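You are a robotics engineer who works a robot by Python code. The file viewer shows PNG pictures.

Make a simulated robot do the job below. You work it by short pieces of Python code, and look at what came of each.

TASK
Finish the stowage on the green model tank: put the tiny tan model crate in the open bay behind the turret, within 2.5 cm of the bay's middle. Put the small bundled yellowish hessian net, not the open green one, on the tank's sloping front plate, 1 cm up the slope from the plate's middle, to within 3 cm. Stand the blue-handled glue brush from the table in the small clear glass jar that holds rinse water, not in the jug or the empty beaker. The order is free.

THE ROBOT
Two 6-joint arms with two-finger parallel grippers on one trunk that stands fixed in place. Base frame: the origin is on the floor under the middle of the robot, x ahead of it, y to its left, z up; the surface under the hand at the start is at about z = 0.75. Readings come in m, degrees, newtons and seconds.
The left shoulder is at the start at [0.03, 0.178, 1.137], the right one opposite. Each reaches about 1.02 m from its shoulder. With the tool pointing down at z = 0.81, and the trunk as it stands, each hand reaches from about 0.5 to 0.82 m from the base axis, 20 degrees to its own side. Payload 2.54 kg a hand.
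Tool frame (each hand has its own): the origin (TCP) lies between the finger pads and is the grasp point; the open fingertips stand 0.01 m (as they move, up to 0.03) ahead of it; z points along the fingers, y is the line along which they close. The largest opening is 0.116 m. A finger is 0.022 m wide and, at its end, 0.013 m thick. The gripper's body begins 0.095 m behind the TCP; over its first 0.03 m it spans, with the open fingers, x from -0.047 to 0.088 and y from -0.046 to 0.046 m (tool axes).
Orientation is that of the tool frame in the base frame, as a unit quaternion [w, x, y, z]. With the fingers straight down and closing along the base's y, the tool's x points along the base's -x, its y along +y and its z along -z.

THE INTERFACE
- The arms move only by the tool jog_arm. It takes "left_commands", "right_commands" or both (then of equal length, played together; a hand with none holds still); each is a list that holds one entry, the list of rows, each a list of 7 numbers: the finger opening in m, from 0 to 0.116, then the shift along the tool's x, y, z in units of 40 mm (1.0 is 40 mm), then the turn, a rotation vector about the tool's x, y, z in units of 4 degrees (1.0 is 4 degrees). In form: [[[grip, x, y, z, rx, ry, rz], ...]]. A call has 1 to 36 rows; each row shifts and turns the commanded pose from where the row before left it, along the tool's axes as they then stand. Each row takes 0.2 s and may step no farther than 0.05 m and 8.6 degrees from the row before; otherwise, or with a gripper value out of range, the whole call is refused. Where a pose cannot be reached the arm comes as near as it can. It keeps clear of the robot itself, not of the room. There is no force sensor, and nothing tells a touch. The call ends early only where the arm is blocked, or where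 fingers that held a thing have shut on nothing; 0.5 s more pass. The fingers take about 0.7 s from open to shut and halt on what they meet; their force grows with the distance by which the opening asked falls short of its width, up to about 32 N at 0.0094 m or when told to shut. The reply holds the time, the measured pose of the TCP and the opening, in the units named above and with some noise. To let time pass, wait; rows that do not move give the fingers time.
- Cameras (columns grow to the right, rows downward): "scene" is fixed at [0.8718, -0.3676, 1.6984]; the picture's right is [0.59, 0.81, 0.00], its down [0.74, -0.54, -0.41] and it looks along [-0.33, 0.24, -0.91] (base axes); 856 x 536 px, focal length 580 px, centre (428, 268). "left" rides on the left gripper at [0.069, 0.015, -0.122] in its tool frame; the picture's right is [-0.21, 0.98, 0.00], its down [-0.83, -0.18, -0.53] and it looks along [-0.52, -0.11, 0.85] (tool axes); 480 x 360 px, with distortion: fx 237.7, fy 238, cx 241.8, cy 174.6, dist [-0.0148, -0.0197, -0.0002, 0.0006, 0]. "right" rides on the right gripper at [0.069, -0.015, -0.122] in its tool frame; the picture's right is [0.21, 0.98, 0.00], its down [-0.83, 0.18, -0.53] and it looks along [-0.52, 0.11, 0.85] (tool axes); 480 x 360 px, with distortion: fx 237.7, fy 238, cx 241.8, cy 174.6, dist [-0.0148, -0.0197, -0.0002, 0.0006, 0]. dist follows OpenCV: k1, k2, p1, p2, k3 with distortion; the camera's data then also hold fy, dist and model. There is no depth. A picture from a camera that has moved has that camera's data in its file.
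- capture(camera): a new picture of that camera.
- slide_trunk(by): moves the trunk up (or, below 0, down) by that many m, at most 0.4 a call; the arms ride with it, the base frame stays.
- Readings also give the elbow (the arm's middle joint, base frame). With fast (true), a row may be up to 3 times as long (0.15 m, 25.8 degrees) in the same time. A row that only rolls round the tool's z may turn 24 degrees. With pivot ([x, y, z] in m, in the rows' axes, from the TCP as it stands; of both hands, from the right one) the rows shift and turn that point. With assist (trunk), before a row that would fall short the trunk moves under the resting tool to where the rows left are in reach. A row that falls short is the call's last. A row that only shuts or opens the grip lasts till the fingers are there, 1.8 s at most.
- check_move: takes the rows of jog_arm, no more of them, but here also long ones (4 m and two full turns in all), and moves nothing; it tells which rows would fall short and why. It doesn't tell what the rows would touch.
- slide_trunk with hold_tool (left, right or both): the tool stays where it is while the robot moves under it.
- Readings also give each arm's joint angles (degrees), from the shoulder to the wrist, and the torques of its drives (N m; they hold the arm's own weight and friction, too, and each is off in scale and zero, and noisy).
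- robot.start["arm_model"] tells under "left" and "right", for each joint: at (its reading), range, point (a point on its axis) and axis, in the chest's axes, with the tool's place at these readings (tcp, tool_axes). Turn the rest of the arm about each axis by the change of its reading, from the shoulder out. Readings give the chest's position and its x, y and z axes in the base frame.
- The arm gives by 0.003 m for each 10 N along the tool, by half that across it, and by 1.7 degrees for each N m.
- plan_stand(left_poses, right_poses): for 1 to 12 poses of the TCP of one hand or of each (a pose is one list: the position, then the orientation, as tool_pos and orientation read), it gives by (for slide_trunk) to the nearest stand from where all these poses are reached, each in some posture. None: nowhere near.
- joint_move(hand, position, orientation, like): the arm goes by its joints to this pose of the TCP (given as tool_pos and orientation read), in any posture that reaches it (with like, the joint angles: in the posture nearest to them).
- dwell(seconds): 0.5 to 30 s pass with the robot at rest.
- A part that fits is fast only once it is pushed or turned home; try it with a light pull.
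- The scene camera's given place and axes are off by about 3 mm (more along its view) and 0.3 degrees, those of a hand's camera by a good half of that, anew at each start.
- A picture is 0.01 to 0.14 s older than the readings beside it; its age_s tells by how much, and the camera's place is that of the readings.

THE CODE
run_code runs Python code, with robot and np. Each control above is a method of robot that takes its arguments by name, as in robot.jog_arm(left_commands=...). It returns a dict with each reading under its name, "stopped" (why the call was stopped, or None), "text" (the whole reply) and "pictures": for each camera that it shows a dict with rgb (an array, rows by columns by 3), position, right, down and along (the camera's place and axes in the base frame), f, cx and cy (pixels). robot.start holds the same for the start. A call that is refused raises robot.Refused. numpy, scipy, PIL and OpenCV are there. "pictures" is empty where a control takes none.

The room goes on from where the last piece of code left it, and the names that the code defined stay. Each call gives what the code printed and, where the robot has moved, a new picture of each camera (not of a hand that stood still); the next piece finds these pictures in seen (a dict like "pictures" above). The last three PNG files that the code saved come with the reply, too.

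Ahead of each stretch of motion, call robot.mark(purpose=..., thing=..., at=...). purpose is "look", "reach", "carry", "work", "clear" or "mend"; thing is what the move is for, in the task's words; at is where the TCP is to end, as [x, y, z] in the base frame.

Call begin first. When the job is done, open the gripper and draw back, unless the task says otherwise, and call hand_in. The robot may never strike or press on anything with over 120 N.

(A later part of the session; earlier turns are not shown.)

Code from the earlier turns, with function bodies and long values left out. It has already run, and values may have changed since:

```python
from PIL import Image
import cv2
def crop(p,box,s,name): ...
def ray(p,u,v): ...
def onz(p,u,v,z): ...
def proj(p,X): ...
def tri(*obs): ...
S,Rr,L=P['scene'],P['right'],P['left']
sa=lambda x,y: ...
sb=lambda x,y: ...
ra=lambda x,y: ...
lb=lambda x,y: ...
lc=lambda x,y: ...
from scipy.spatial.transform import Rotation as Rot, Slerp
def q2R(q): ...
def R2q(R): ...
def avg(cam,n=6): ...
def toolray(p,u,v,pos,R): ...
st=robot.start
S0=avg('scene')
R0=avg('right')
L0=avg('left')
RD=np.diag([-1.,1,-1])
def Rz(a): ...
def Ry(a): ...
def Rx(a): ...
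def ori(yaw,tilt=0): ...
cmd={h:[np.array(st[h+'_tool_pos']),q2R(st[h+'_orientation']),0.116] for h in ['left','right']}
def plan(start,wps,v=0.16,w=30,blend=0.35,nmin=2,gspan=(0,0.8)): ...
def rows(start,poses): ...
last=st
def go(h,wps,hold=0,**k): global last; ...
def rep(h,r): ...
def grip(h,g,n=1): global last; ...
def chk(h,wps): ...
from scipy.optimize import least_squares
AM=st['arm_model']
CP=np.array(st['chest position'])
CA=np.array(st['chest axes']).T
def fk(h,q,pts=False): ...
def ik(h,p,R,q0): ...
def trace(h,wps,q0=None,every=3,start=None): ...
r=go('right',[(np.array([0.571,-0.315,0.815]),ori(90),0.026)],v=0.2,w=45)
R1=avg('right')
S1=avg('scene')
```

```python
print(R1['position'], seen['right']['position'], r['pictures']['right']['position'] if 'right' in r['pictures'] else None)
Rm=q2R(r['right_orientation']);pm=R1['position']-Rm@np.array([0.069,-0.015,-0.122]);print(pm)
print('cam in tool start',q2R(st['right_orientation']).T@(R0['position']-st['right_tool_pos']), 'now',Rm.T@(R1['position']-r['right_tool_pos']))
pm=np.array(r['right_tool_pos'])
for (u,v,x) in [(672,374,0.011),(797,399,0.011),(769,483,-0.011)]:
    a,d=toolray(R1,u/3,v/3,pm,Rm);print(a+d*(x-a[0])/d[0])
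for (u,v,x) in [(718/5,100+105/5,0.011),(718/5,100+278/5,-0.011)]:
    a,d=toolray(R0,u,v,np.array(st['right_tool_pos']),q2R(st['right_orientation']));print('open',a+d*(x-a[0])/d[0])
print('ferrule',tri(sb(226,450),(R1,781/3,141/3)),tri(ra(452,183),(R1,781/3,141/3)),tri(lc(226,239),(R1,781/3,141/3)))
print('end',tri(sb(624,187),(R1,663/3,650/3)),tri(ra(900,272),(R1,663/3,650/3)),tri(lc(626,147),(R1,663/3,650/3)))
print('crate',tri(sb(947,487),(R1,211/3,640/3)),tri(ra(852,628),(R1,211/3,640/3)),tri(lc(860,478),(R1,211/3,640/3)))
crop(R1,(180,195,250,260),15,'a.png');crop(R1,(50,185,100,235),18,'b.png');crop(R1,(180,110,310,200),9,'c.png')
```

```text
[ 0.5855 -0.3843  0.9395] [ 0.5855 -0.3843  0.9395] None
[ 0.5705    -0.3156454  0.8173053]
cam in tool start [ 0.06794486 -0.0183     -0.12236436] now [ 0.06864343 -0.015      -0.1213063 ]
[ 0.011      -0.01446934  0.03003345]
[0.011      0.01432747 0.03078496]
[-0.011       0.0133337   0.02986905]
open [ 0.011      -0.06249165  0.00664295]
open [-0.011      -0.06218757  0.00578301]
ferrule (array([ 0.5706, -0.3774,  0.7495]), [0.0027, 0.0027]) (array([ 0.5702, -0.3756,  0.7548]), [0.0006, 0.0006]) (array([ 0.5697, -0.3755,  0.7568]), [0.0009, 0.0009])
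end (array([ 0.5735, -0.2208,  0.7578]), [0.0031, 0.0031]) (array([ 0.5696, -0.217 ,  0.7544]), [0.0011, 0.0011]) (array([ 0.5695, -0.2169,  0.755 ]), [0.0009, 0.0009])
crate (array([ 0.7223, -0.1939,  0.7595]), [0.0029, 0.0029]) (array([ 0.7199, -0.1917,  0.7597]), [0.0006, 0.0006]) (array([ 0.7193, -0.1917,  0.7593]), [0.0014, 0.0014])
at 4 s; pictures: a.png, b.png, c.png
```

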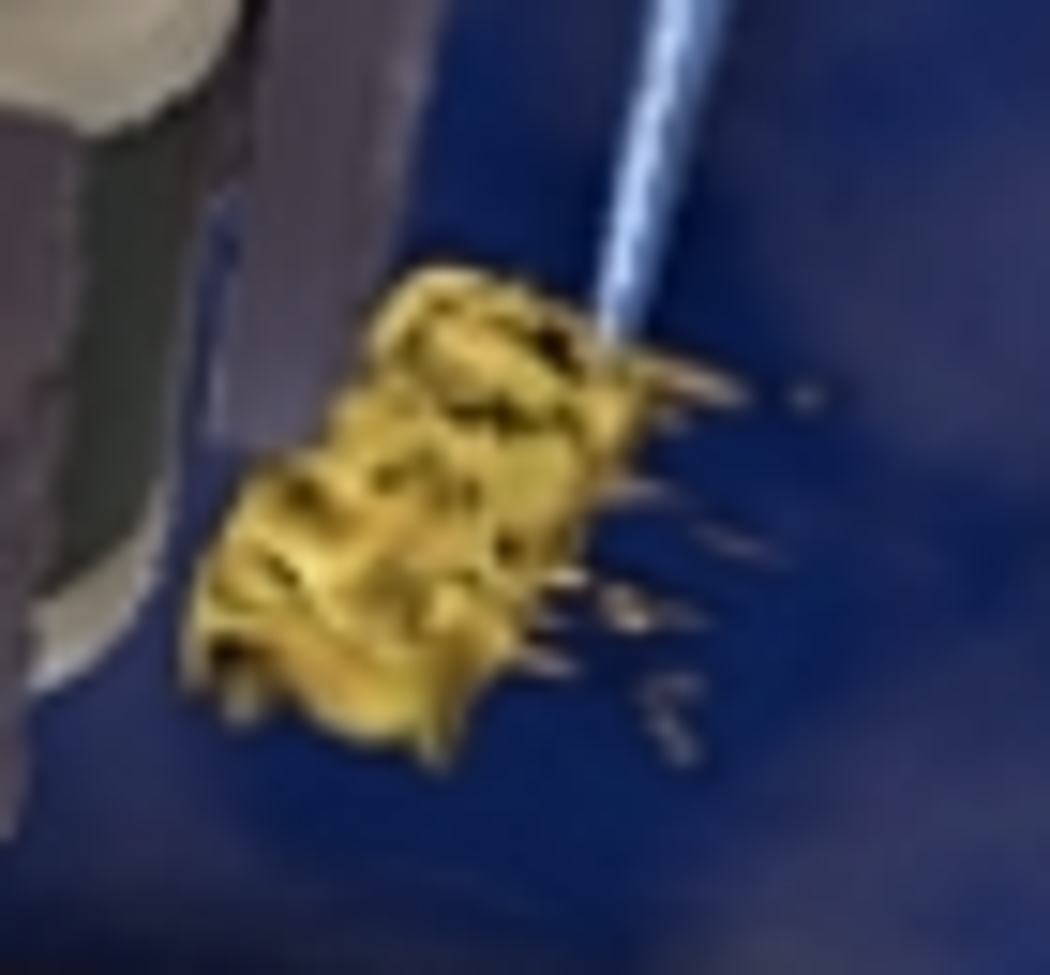

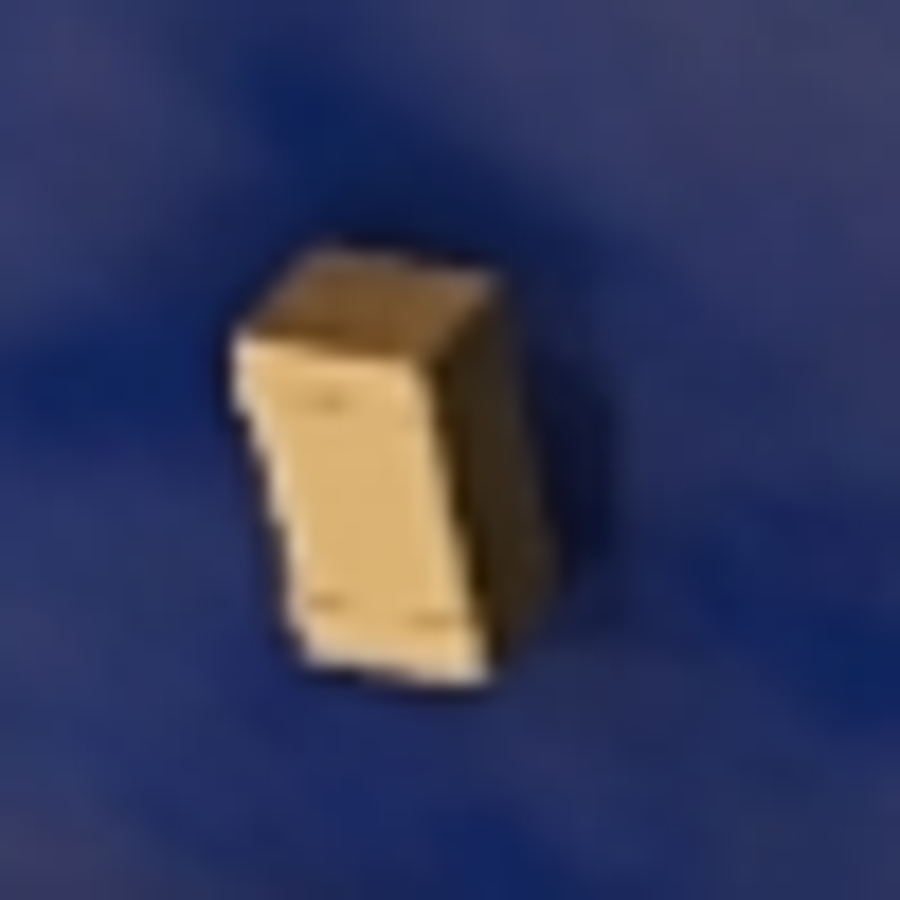

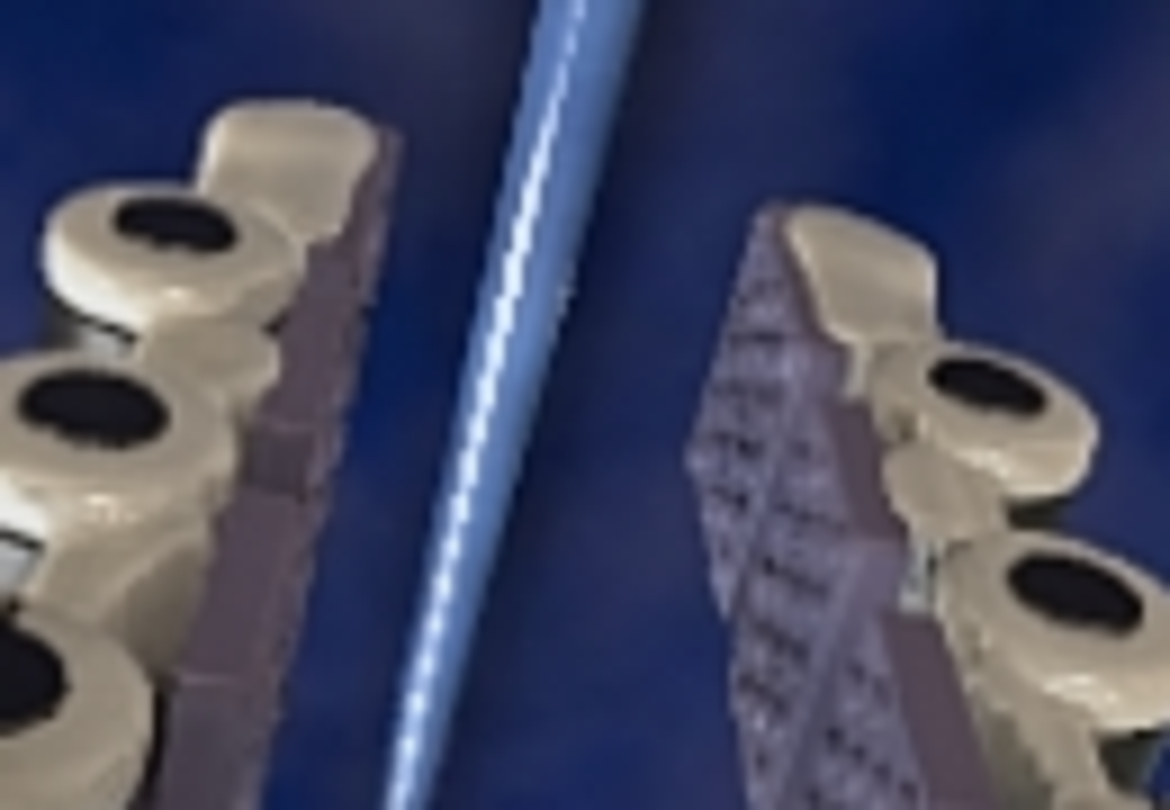

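```python
robot.mark(purpose='reach',thing='blue-handled glue brush',at=[0.5705,-0.315,0.781])
r=go('right',[(np.array([0.5705,-0.315,0.7797]),ori(90),0.026)],v=0.07)
r=grip('right',0.002)
R2=avg('right',3);print(R2['position'])
crop(R2,(140,0,380,300),4,'a.png')
```

```text
stopped None t 5.6 pos [0.5711, -0.3154, 0.7823] cmd [ 0.5705 -0.315   0.7797] oerr [ 0.    0.16 -0.  ] open 0.0265 
 q [14.2, 59.0, 0.0, 152.2, -0.1, 89.8, -104.3] tau [1.0, -23.84, -0.05, -7.22, 0.1, 0.08, 0.01] chest [0.0035, -0.0017, 1.1357]
stopped None t 6.3 pos [0.571, -0.3156, 0.7823] cmd [ 0.5705 -0.315   0.7797] oerr [-0.16  0.   -0.  ] open 0.0076 
 q [14.3, 59.0, 0.0, 152.2, 0.0, 89.9, -104.3] tau [0.34, -23.76, 0.02, -7.37, 0.03, 0.14, 0.05] chest [0.0035, -0.0017, 1.1357]
[ 0.5856 -0.3854  0.9043]
at 6 s; pictures: scene, right, a.png
```

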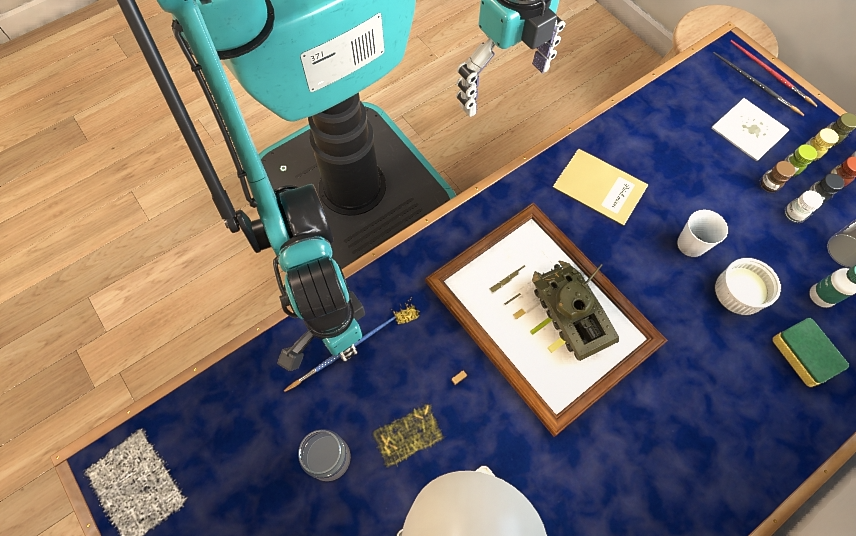

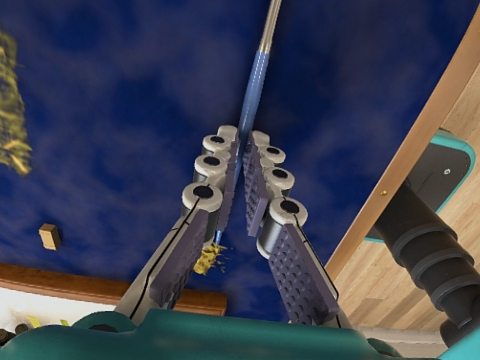

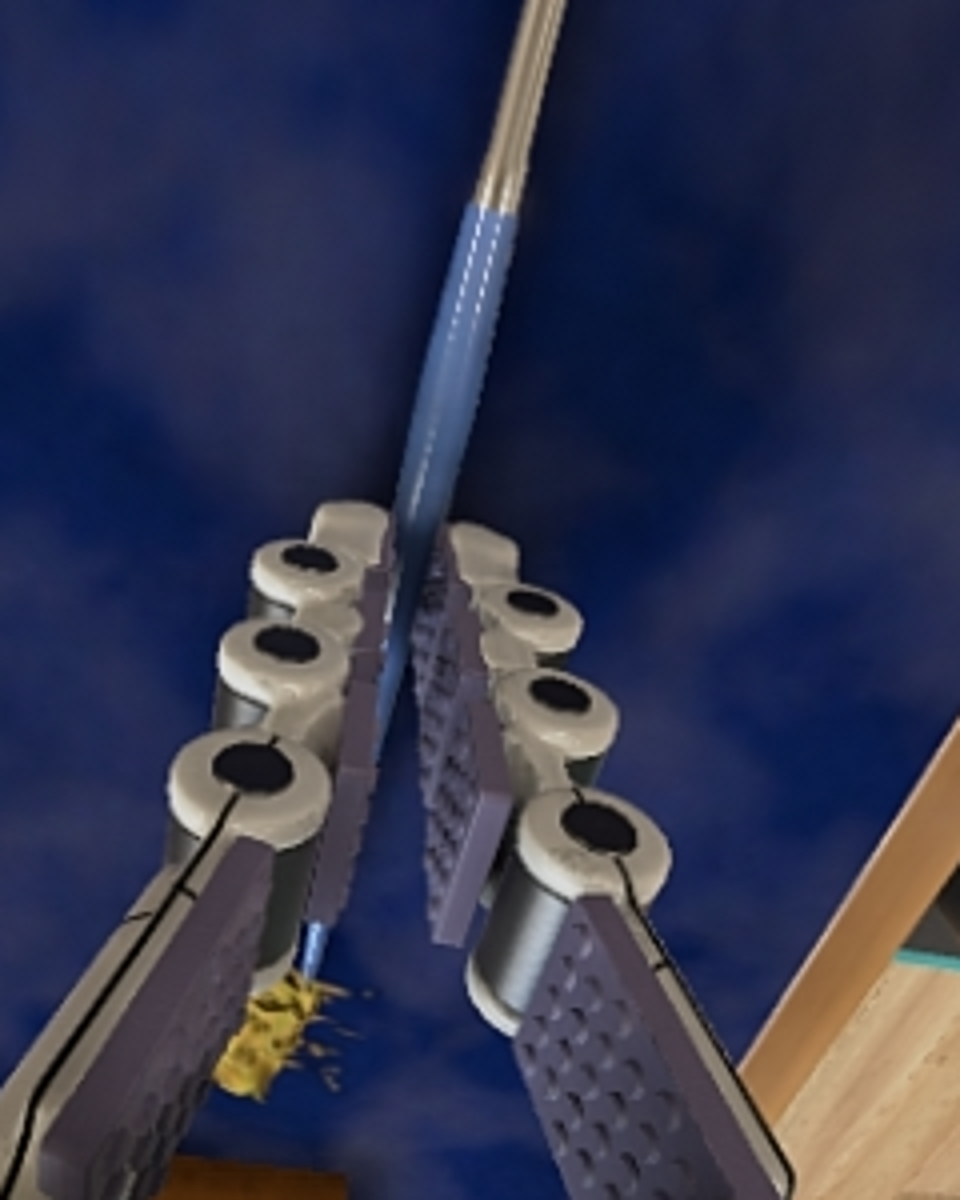

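```python
for X,o in [((0.570,-0.3756,0.755),sb(226,450)),((0.7196,-0.1917,0.7595),sb(947,487)),((0.5696,-0.217,0.7545),sb(624,187))]:
    print(proj(S,X)-np.array(o[1:]))
def fixS(p):
    p=dict(p);p['cx']=428-0.7;p['cy']=268+3.0;return p
def over(p,box,s,name,lines=(),pts=()):
    im=np.array(Image.fromarray(p['rgb']).crop(box).resize(((box[2]-box[0])*s,(box[3]-box[1])*s),Image.BICUBIC))
    f=lambda X:tuple(int(round(c)) for c in (proj(p,X)-box[:2])*s)
    for l in lines:
        for a,b in zip(l,l[1:]): cv2.line(im,f(a),f(b),(255,0,0),1)
    for X in pts: cv2.circle(im,f(X),4,(255,0,255),1)
    Image.fromarray(im).save(name)
circ=lambda c,r:[np.array(c)+r*np.array([np.cos(a),np.sin(a),0]) for a in np.linspace(0,2*np.pi,40)]
Sf=fixS(S0)
print(tri((Sf,*sb(250,860)[1:]),ra(203,594),lc(170,675)))
print('tip',tri((Sf,*sb(68,555)[1:]),ra(274,149),lc(92,270)))
J=tri((Sf,*sb(250,860)[1:]),ra(203,594),lc(170,675))[0]
ls=[circ(J,0.033),circ([J[0],J[1],0.75],0.037)]
over(Sf,(285,415,365,495),12,'a.png',ls);over(R0,(135,145,200,210),14,'b.png',ls);over(L0,(25,190,95,250),14,'c.png',ls)
```

```text
[ 1.20744219 -3.01731908]
[ 0.32833131 -3.86069055]
[ 0.10242449 -4.04177823]
(array([ 0.6996, -0.4333,  0.8344]), [0.0013, 0.0007, 0.0018])
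tip (array([ 0.5696, -0.4359,  0.7564]), [0.0004, 0.0008, 0.0006])
at 6 s; pictures: a.png, b.png, c.png
```

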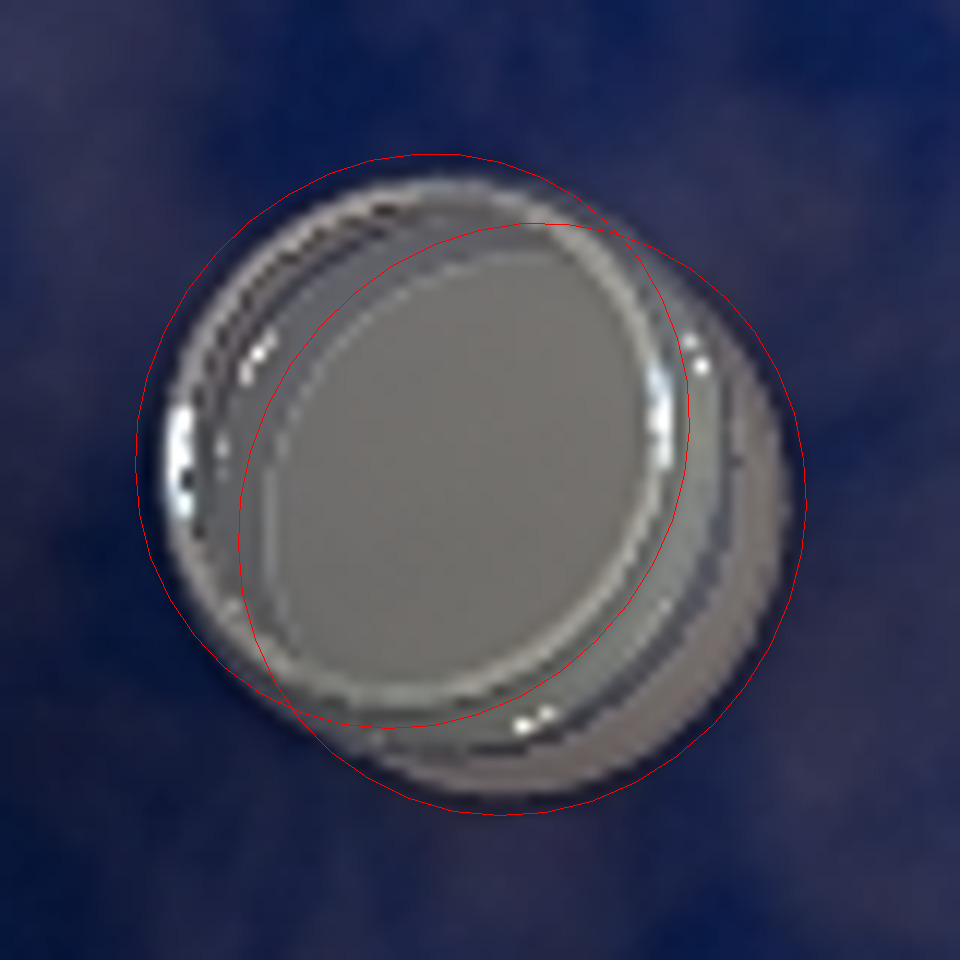

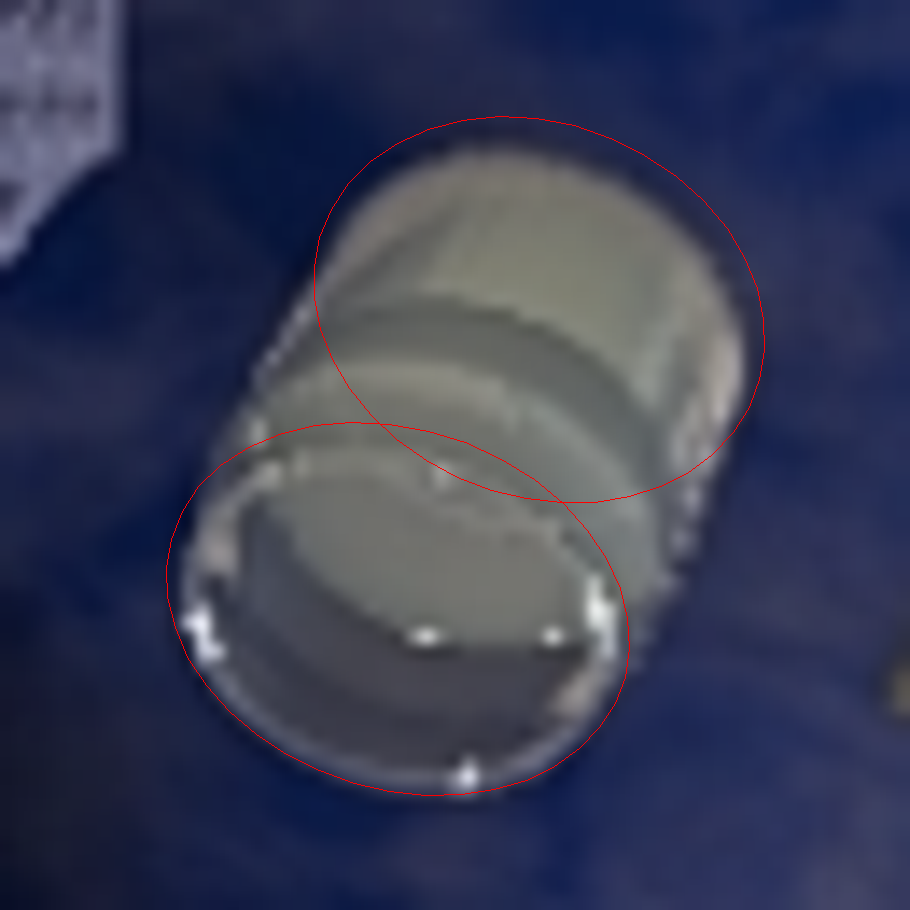

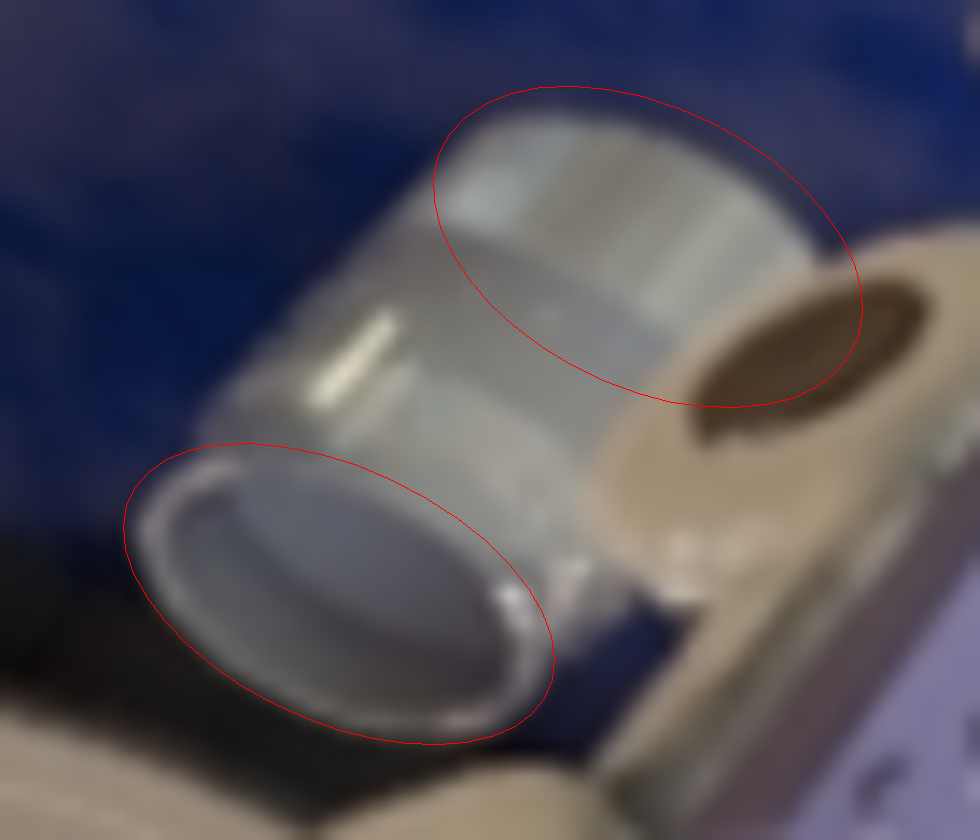

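```python
def fixS(p):
    p=dict(p);p['cx']=428-0.5;p['cy']=268+3.6;return p
J=np.array([0.700,-0.433,0]);yaw=30;dv=np.array([np.cos(np.radians(yaw)),np.sin(np.radians(yaw)),0])
Rb=ori(yaw,65);tipT=np.array([0.1205,0,0.0272]);offR=np.array([0.0003,-0.0006,0.0026])
W3=J+0.006*dv+[0,0,0.86]-Rb@tipT-offR
W4=J-0.017*dv+[0,0,0.759]-Rb@tipT-offR
wps=[(np.array([0.5705,-0.332,0.786]),ori(90),0.002),(np.array([0.60,-0.355,0.92]),ori(75,22),0.002),(W3,Rb,0.002)]
ps=plan(cmd['right'],wps,v=0.15,w=38)
for p,R,g in ps[::2]: print(p.round(3),'tip',(p+R@tipT).round(3),'end',(p+R@[-0.1,0,0.027]).round(3),proj(S,p+R@[-0.1,0,0.027]).round())
c=chk('right',wps+[(W4,Rb,0.002)]);print(len(ps))
if 'every row' in c['text']:
    robot.mark(purpose='carry',thing='blue-handled glue brush to the glass jar of rinse water',at=[float(x) for x in W4+offR])
    r=go('right',wps,v=0.15,w=38)
    R3=avg('right',3);S3=fixS(avg('scene',3))
    pm=np.array(r['right_tool_pos']);Rm=q2R(r['right_orientation'])
    ls=[circ([J[0],J[1],0.835],0.0305)];pts=[pm+Rm@tipT,pm+Rm@[0.06,0,0.0272],pm+Rm@[-0.099,0,0.0272]]
    over(S3,(250,380,430,536),6,'a.png',ls,pts);over(R3,(0,0,480,360),2,'b.png',ls,pts)
```

```text
[ 0.57  -0.324  0.783] tip [ 0.57  -0.444  0.756] end [ 0.57  -0.224  0.756] [392. 316.]
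[ 0.579 -0.338  0.824] tip [ 0.571 -0.455  0.784] end [ 0.586 -0.236  0.807] [389. 317.]
[ 0.591 -0.348  0.878] tip [ 0.572 -0.455  0.821] end [ 0.61  -0.246  0.879] [390. 317.]
[ 0.609 -0.359  0.919] tip [ 0.581 -0.453  0.844] end [ 0.64  -0.262  0.936] [391. 326.]
[ 0.637 -0.373  0.937] tip [ 0.603 -0.45   0.847] end [ 0.682 -0.286  0.971] [392. 353.]
[ 0.668 -0.387  0.951] tip [ 0.632 -0.444  0.847] end [ 0.721 -0.315  1.002] [389. 386.]
[ 0.698 -0.402  0.964] tip [ 0.666 -0.437  0.85 ] end [ 0.756 -0.348  1.031] [381. 422.]
[ 0.723 -0.414  0.976] tip [ 0.698 -0.431  0.856] end [ 0.781 -0.377  1.053] [371. 455.]
every row is in reach
16
stopped None t 10.1 pos [0.7281, -0.4167, 0.9811] cmd [ 0.7277 -0.4163  0.9781] oerr [ 0.26 -0.33 -0.19] open 0.0076 
 q [34.7, 56.5, 0.0, 138.7, 63.0, 66.9, -79.1] tau [0.36, -25.51, -0.15, -9.76, 1.74, -0.23, 0.02] chest [0.002, -0.0017, 1.1352]
at 11 s; pictures: scene, right, a.png, b.png
```

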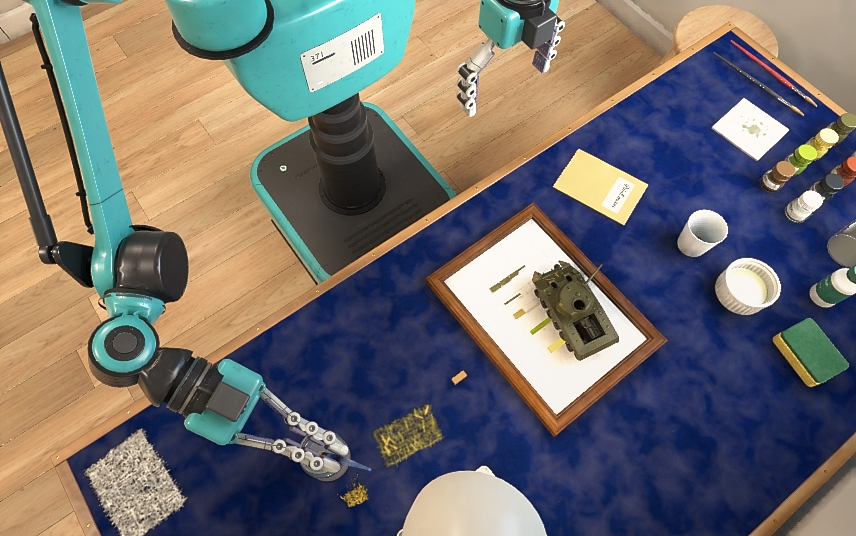

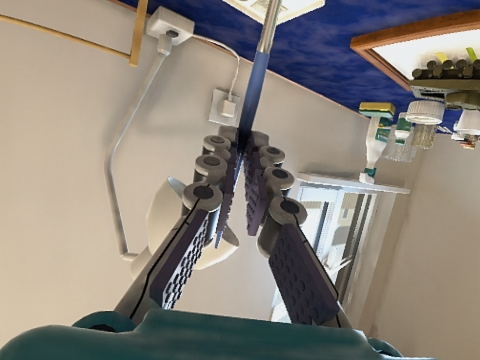

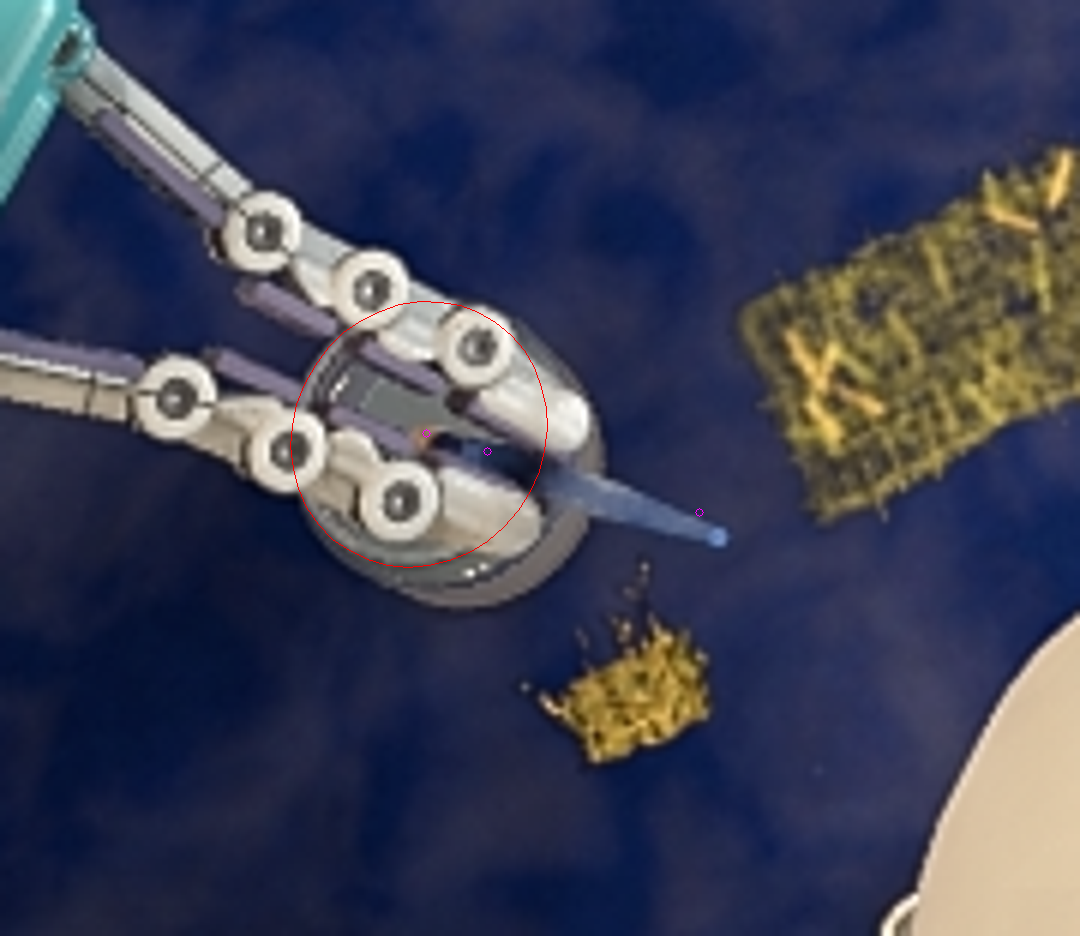

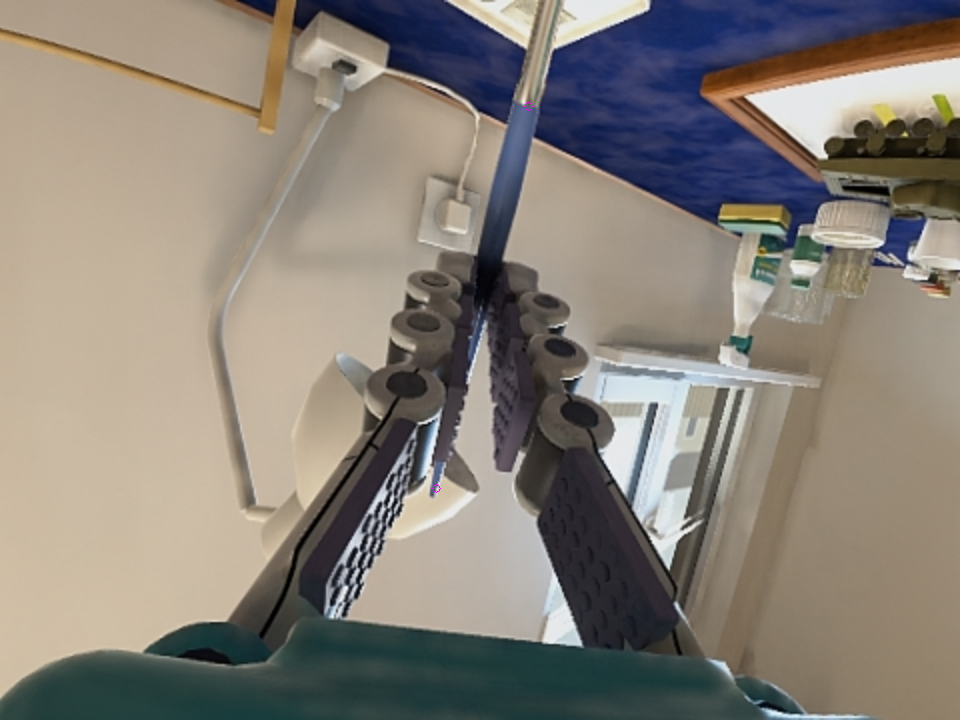

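```python
B=onz(S3,250+636/6,380+700/6,0.758);print('bundle',B, np.linalg.norm((B-J)[:2]))
print('lamp',tri((S3,475,545),(R3,204,211)),tri((S3,475,545),(R3,180,240)))
print('brush end',tri((S3,250+720/6,380+538/6),(R3,217,248)),Rm.T@(tri((S3,250+720/6,380+538/6),(R3,217,248))[0]-pm))
crop(S3,(326,468,386,518),18,'a.png');crop(R3,(380,30,480,150),9,'b.png');crop(S1,(260,270,380,380),9,'c.png')
def brushR(phi,lean,az):
    h=Rz(phi)@Ry(lean)@np.array([0,0,1.]);x=-h
    d=np.array([np.cos(np.radians(az)),np.sin(np.radians(az)),0]);z=d+np.array([0,0,-(d@h)/h[2]]);z/=np.linalg.norm(z)
    return np.c_[x,np.cross(z,x),z]
for az in [-45,-55,-65]:
    Rf=brushR(-112,29,az);dv=Rz(-112)[:,0]
    Wm=J+[0.002,-0.002,0.86]-brushR(-35,25,-15)@tipT-offR
    Wa=J+0.008*dv+[0,0,0.85]-Rf@tipT-offR
    W4=J-0.023*dv+[0,0,0.759]-Rf@tipT-offR
    print(az,Rf[:,2],W4,'cam',W4+Rf@[0.1,-0.035,-0.15],W4+Rf@[0.1,0.005,-0.15],'wrist',W4-0.245*Rf[:,2])
    chk('right',[(Wm,brushR(-35,25,-15),0.002),(Wa,Rf,0.002),(W4,Rf,0.002),(W4-0.05*Rf[:,2]+[0,0,0.02],Rf,0.03)])
```

```text
bundle [ 0.77239818 -0.42904668  0.758     ] 0.07250603157372075
lamp (array([ 0.9101, -0.3369,  1.0713]), [0.0023, 0.0023]) (array([ 0.9128, -0.3506,  1.1182]), [0.0106, 0.0106])
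brush end (array([ 0.7909, -0.3817,  1.066 ]), [0.0014, 0.0014]) [-0.10715065 -0.00130255  0.02989802]
-45 [ 0.69108338 -0.69108338 -0.21167786] [ 0.66763413 -0.44644298  0.86754931] cam [ 0.5576474  -0.31763941  0.79657353] [ 0.58563084 -0.29499974  0.8140198 ] wrist [ 0.4983187  -0.27712755  0.91941039]
right hand would fall short: row 3, 4 (row 3: joint 3 at its end (1 is at the shoulder); short by 0.085 m and 0.0 degrees; the last pose is in reach with the trunk moved by -0.1 m; with assist the robot looks for a place from which the rows are in reach)
-55 [ 0.54909886 -0.78419444 -0.28901473] [ 0.67149611 -0.44391035  0.86965288] cam [ 0.57874005 -0.29630216  0.81191958] [ 0.6113715  -0.2791916   0.82748933] wrist [ 0.53696689 -0.25178272  0.94046148]
right hand would fall short: row 4 (row 4: joint 3 at its end (1 is at the shoulder); short by 0.03 m and 0.0 degrees; the last pose is in reach with the trunk moved by -0.05 m; with assist the robot looks for a place from which the rows are in reach)
-65 [ 0.39531359 -0.84775273 -0.35361346] [ 0.67567907 -0.44218157  0.87140996] cam [ 0.60302886 -0.27992139  0.82538193] [ 0.63904539 -0.26866025  0.83864831] wrist [ 0.57882724 -0.23448215  0.95804526]
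every row is in reach
at 11 s; pictures: scene, a.png, b.png, c.png
```

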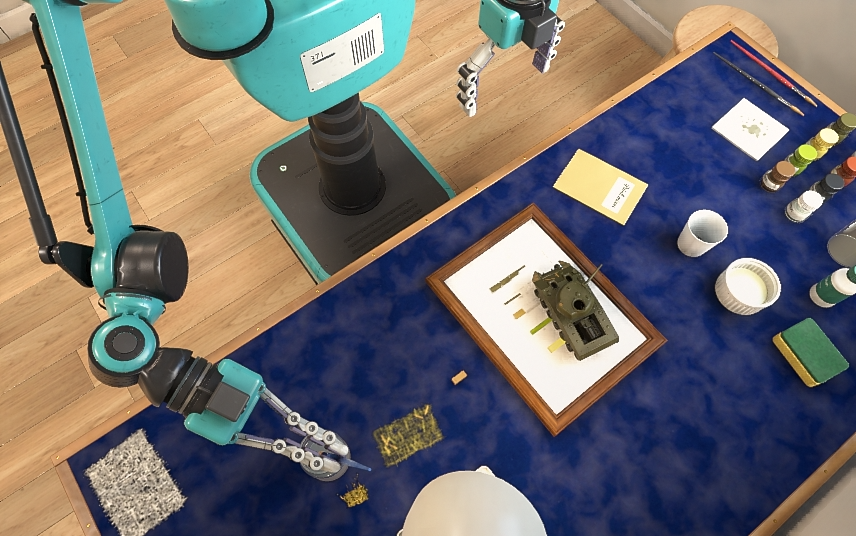

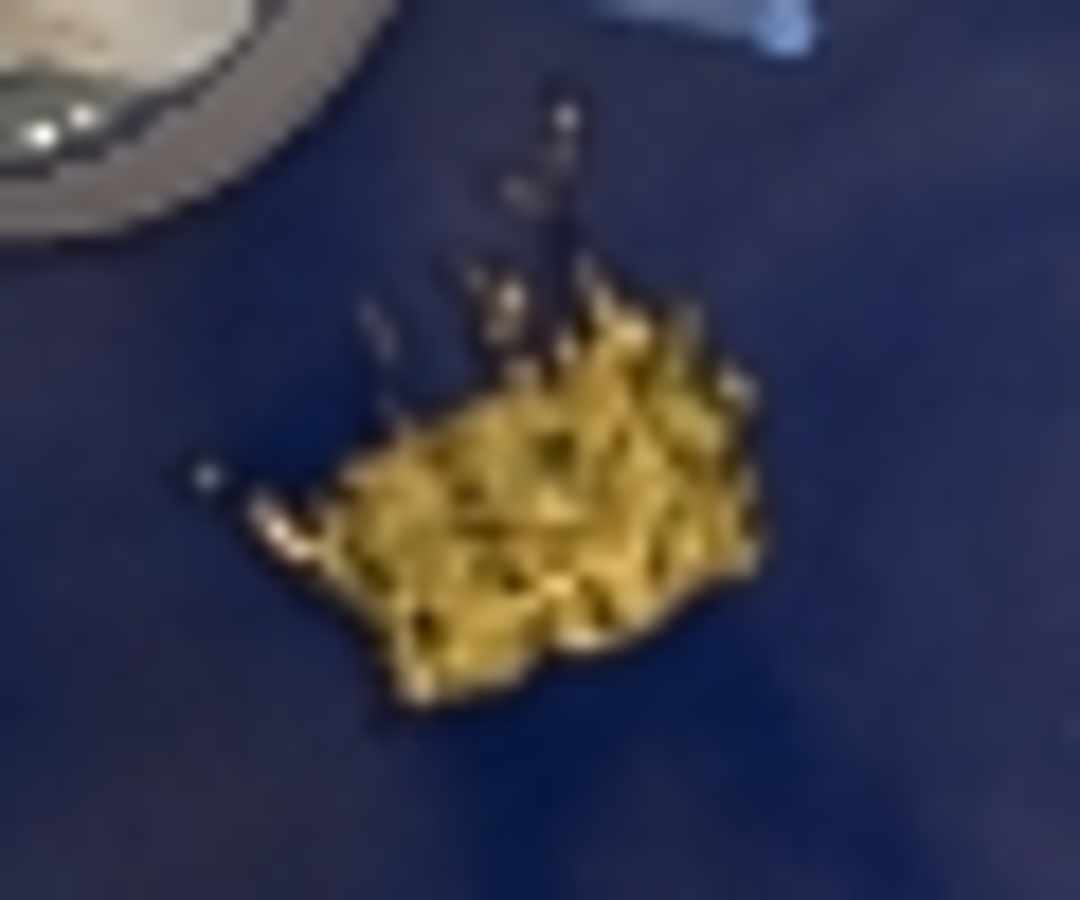

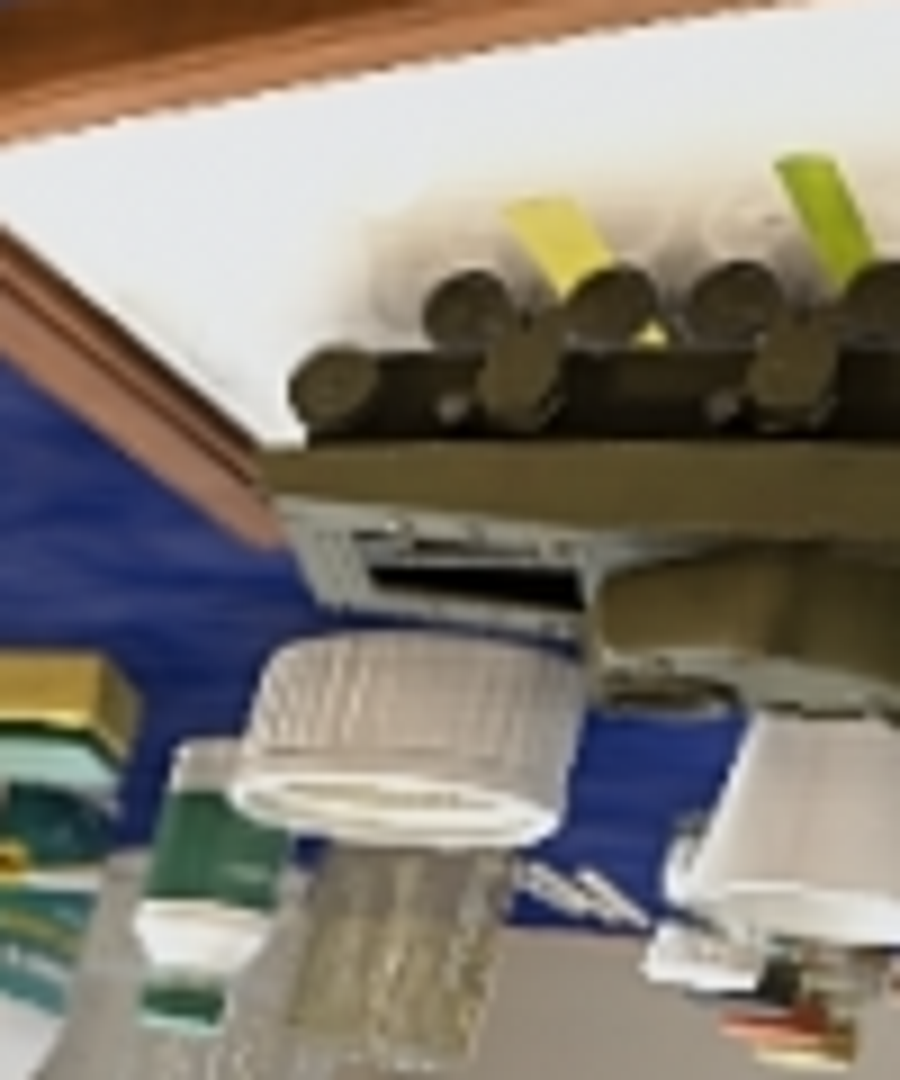

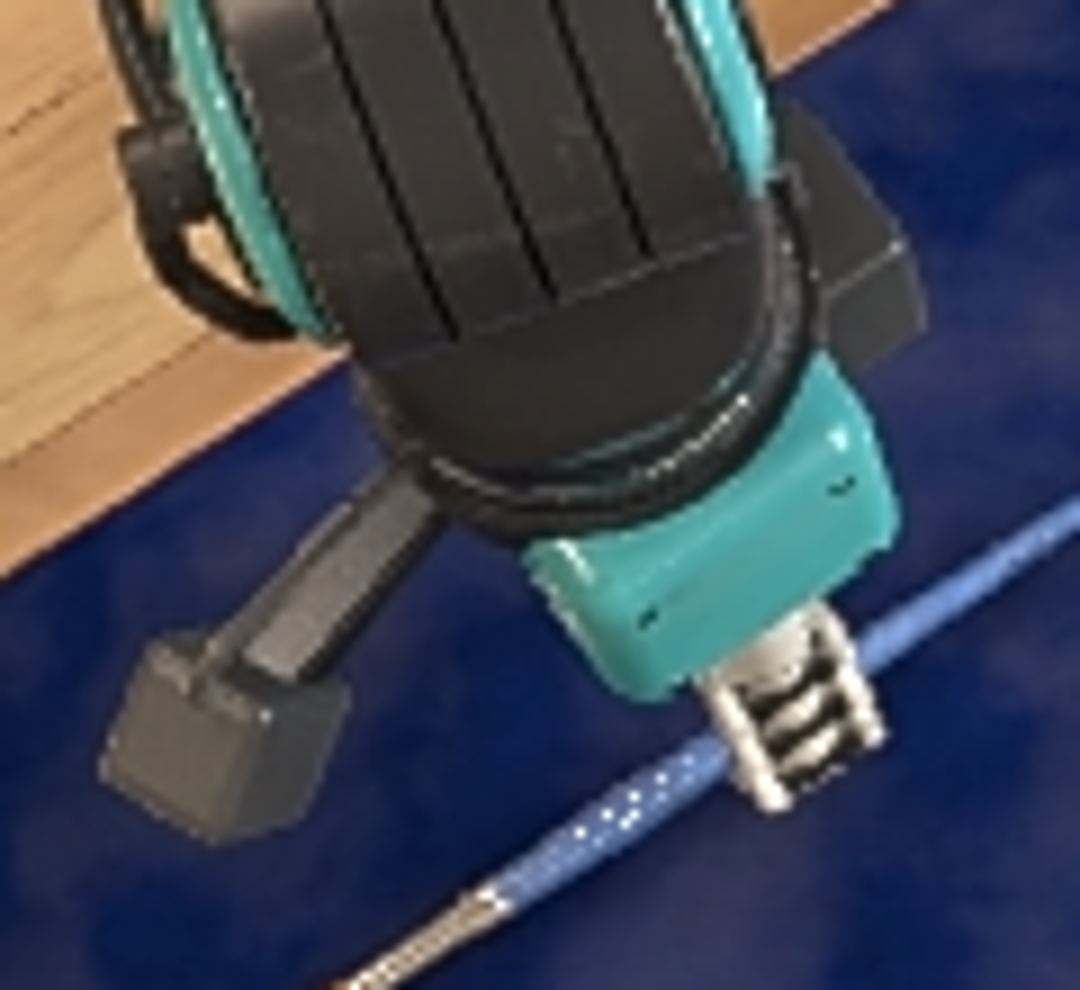

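```python
Rf=brushR(-112,29,-67);dv=Rz(-112)[:,0];Rmid=brushR(-38,25,-17)
Wm=J+[0.002,-0.002,0.858]-Rmid@tipT-offR
Wa=J+0.007*dv+[0,0,0.845]-Rf@tipT-offR
W4=J-0.022*dv+[0,0,0.762]-Rf@tipT-offR
wps=[(Wm,Rmid,0.002),(Wa,Rf,0.002),(W4,Rf,0.002)]
ps=plan(cmd['right'],wps,v=0.07,w=32)
print(len(ps),[(p+offR+R@tipT).round(3).tolist() for p,R,g in ps[::2]])
c=chk('right',wps)
if 'every row' in c['text']:
    robot.mark(purpose='carry',thing='blue-handled glue brush into the glass jar of rinse water',at=[float(x) for x in W4+offR])
    r=go('right',wps,v=0.07,w=32)
    R4=avg('right',3);S4=fixS(avg('scene',3))
    pm=np.array(r['right_tool_pos']);Rm=q2R(r['right_orientation'])
    ls=[circ([J[0],J[1],0.835],0.0305)];pts=[pm+Rm@tipT,pm+Rm@[0.06,0,0.0272],pm+Rm@[-0.107,0,0.0272]];print(pts)
    over(S4,(230,380,410,536),6,'a.png',ls,pts);over(R4,(0,0,480,360),2,'b.png',ls,pts)
```

```text
25 [[0.704, -0.43, 0.86], [0.701, -0.431, 0.859], [0.699, -0.432, 0.858], [0.699, -0.433, 0.858], [0.699, -0.432, 0.857], [0.7, -0.432, 0.854], [0.699, -0.431, 0.851], [0.699, -0.433, 0.848], [0.7, -0.436, 0.843], [0.7, -0.433, 0.827], [0.703, -0.425, 0.802], [0.707, -0.417, 0.775], [0.708, -0.413, 0.762]]
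every row is in reach
stopped stopped in row 25 (right hand): the held thing left the tool; the commanded pose is now the measured one t 16.8 pos [0.6765, -0.4432, 0.8772] cmd [ 0.6762 -0.4429  0.8747] oerr [-0.01 -0.04  0.1 ] open 0.0001 
 q [5.6, 68.1, 0.0, 156.6, -66.1, 63.6, 99.1] tau [0.31, -25.69, 0.37, -7.53, -1.52, -0.22, 0.04] chest [0.0041, -0.0006, 1.1353]
[array([ 0.70850651, -0.4123605 ,  0.76194117]), array([ 0.69740568, -0.43955125,  0.81483431]), array([ 0.66676374, -0.5146067 ,  0.96083688])]
at 17 s; pictures: scene, right, a.png, b.png
```

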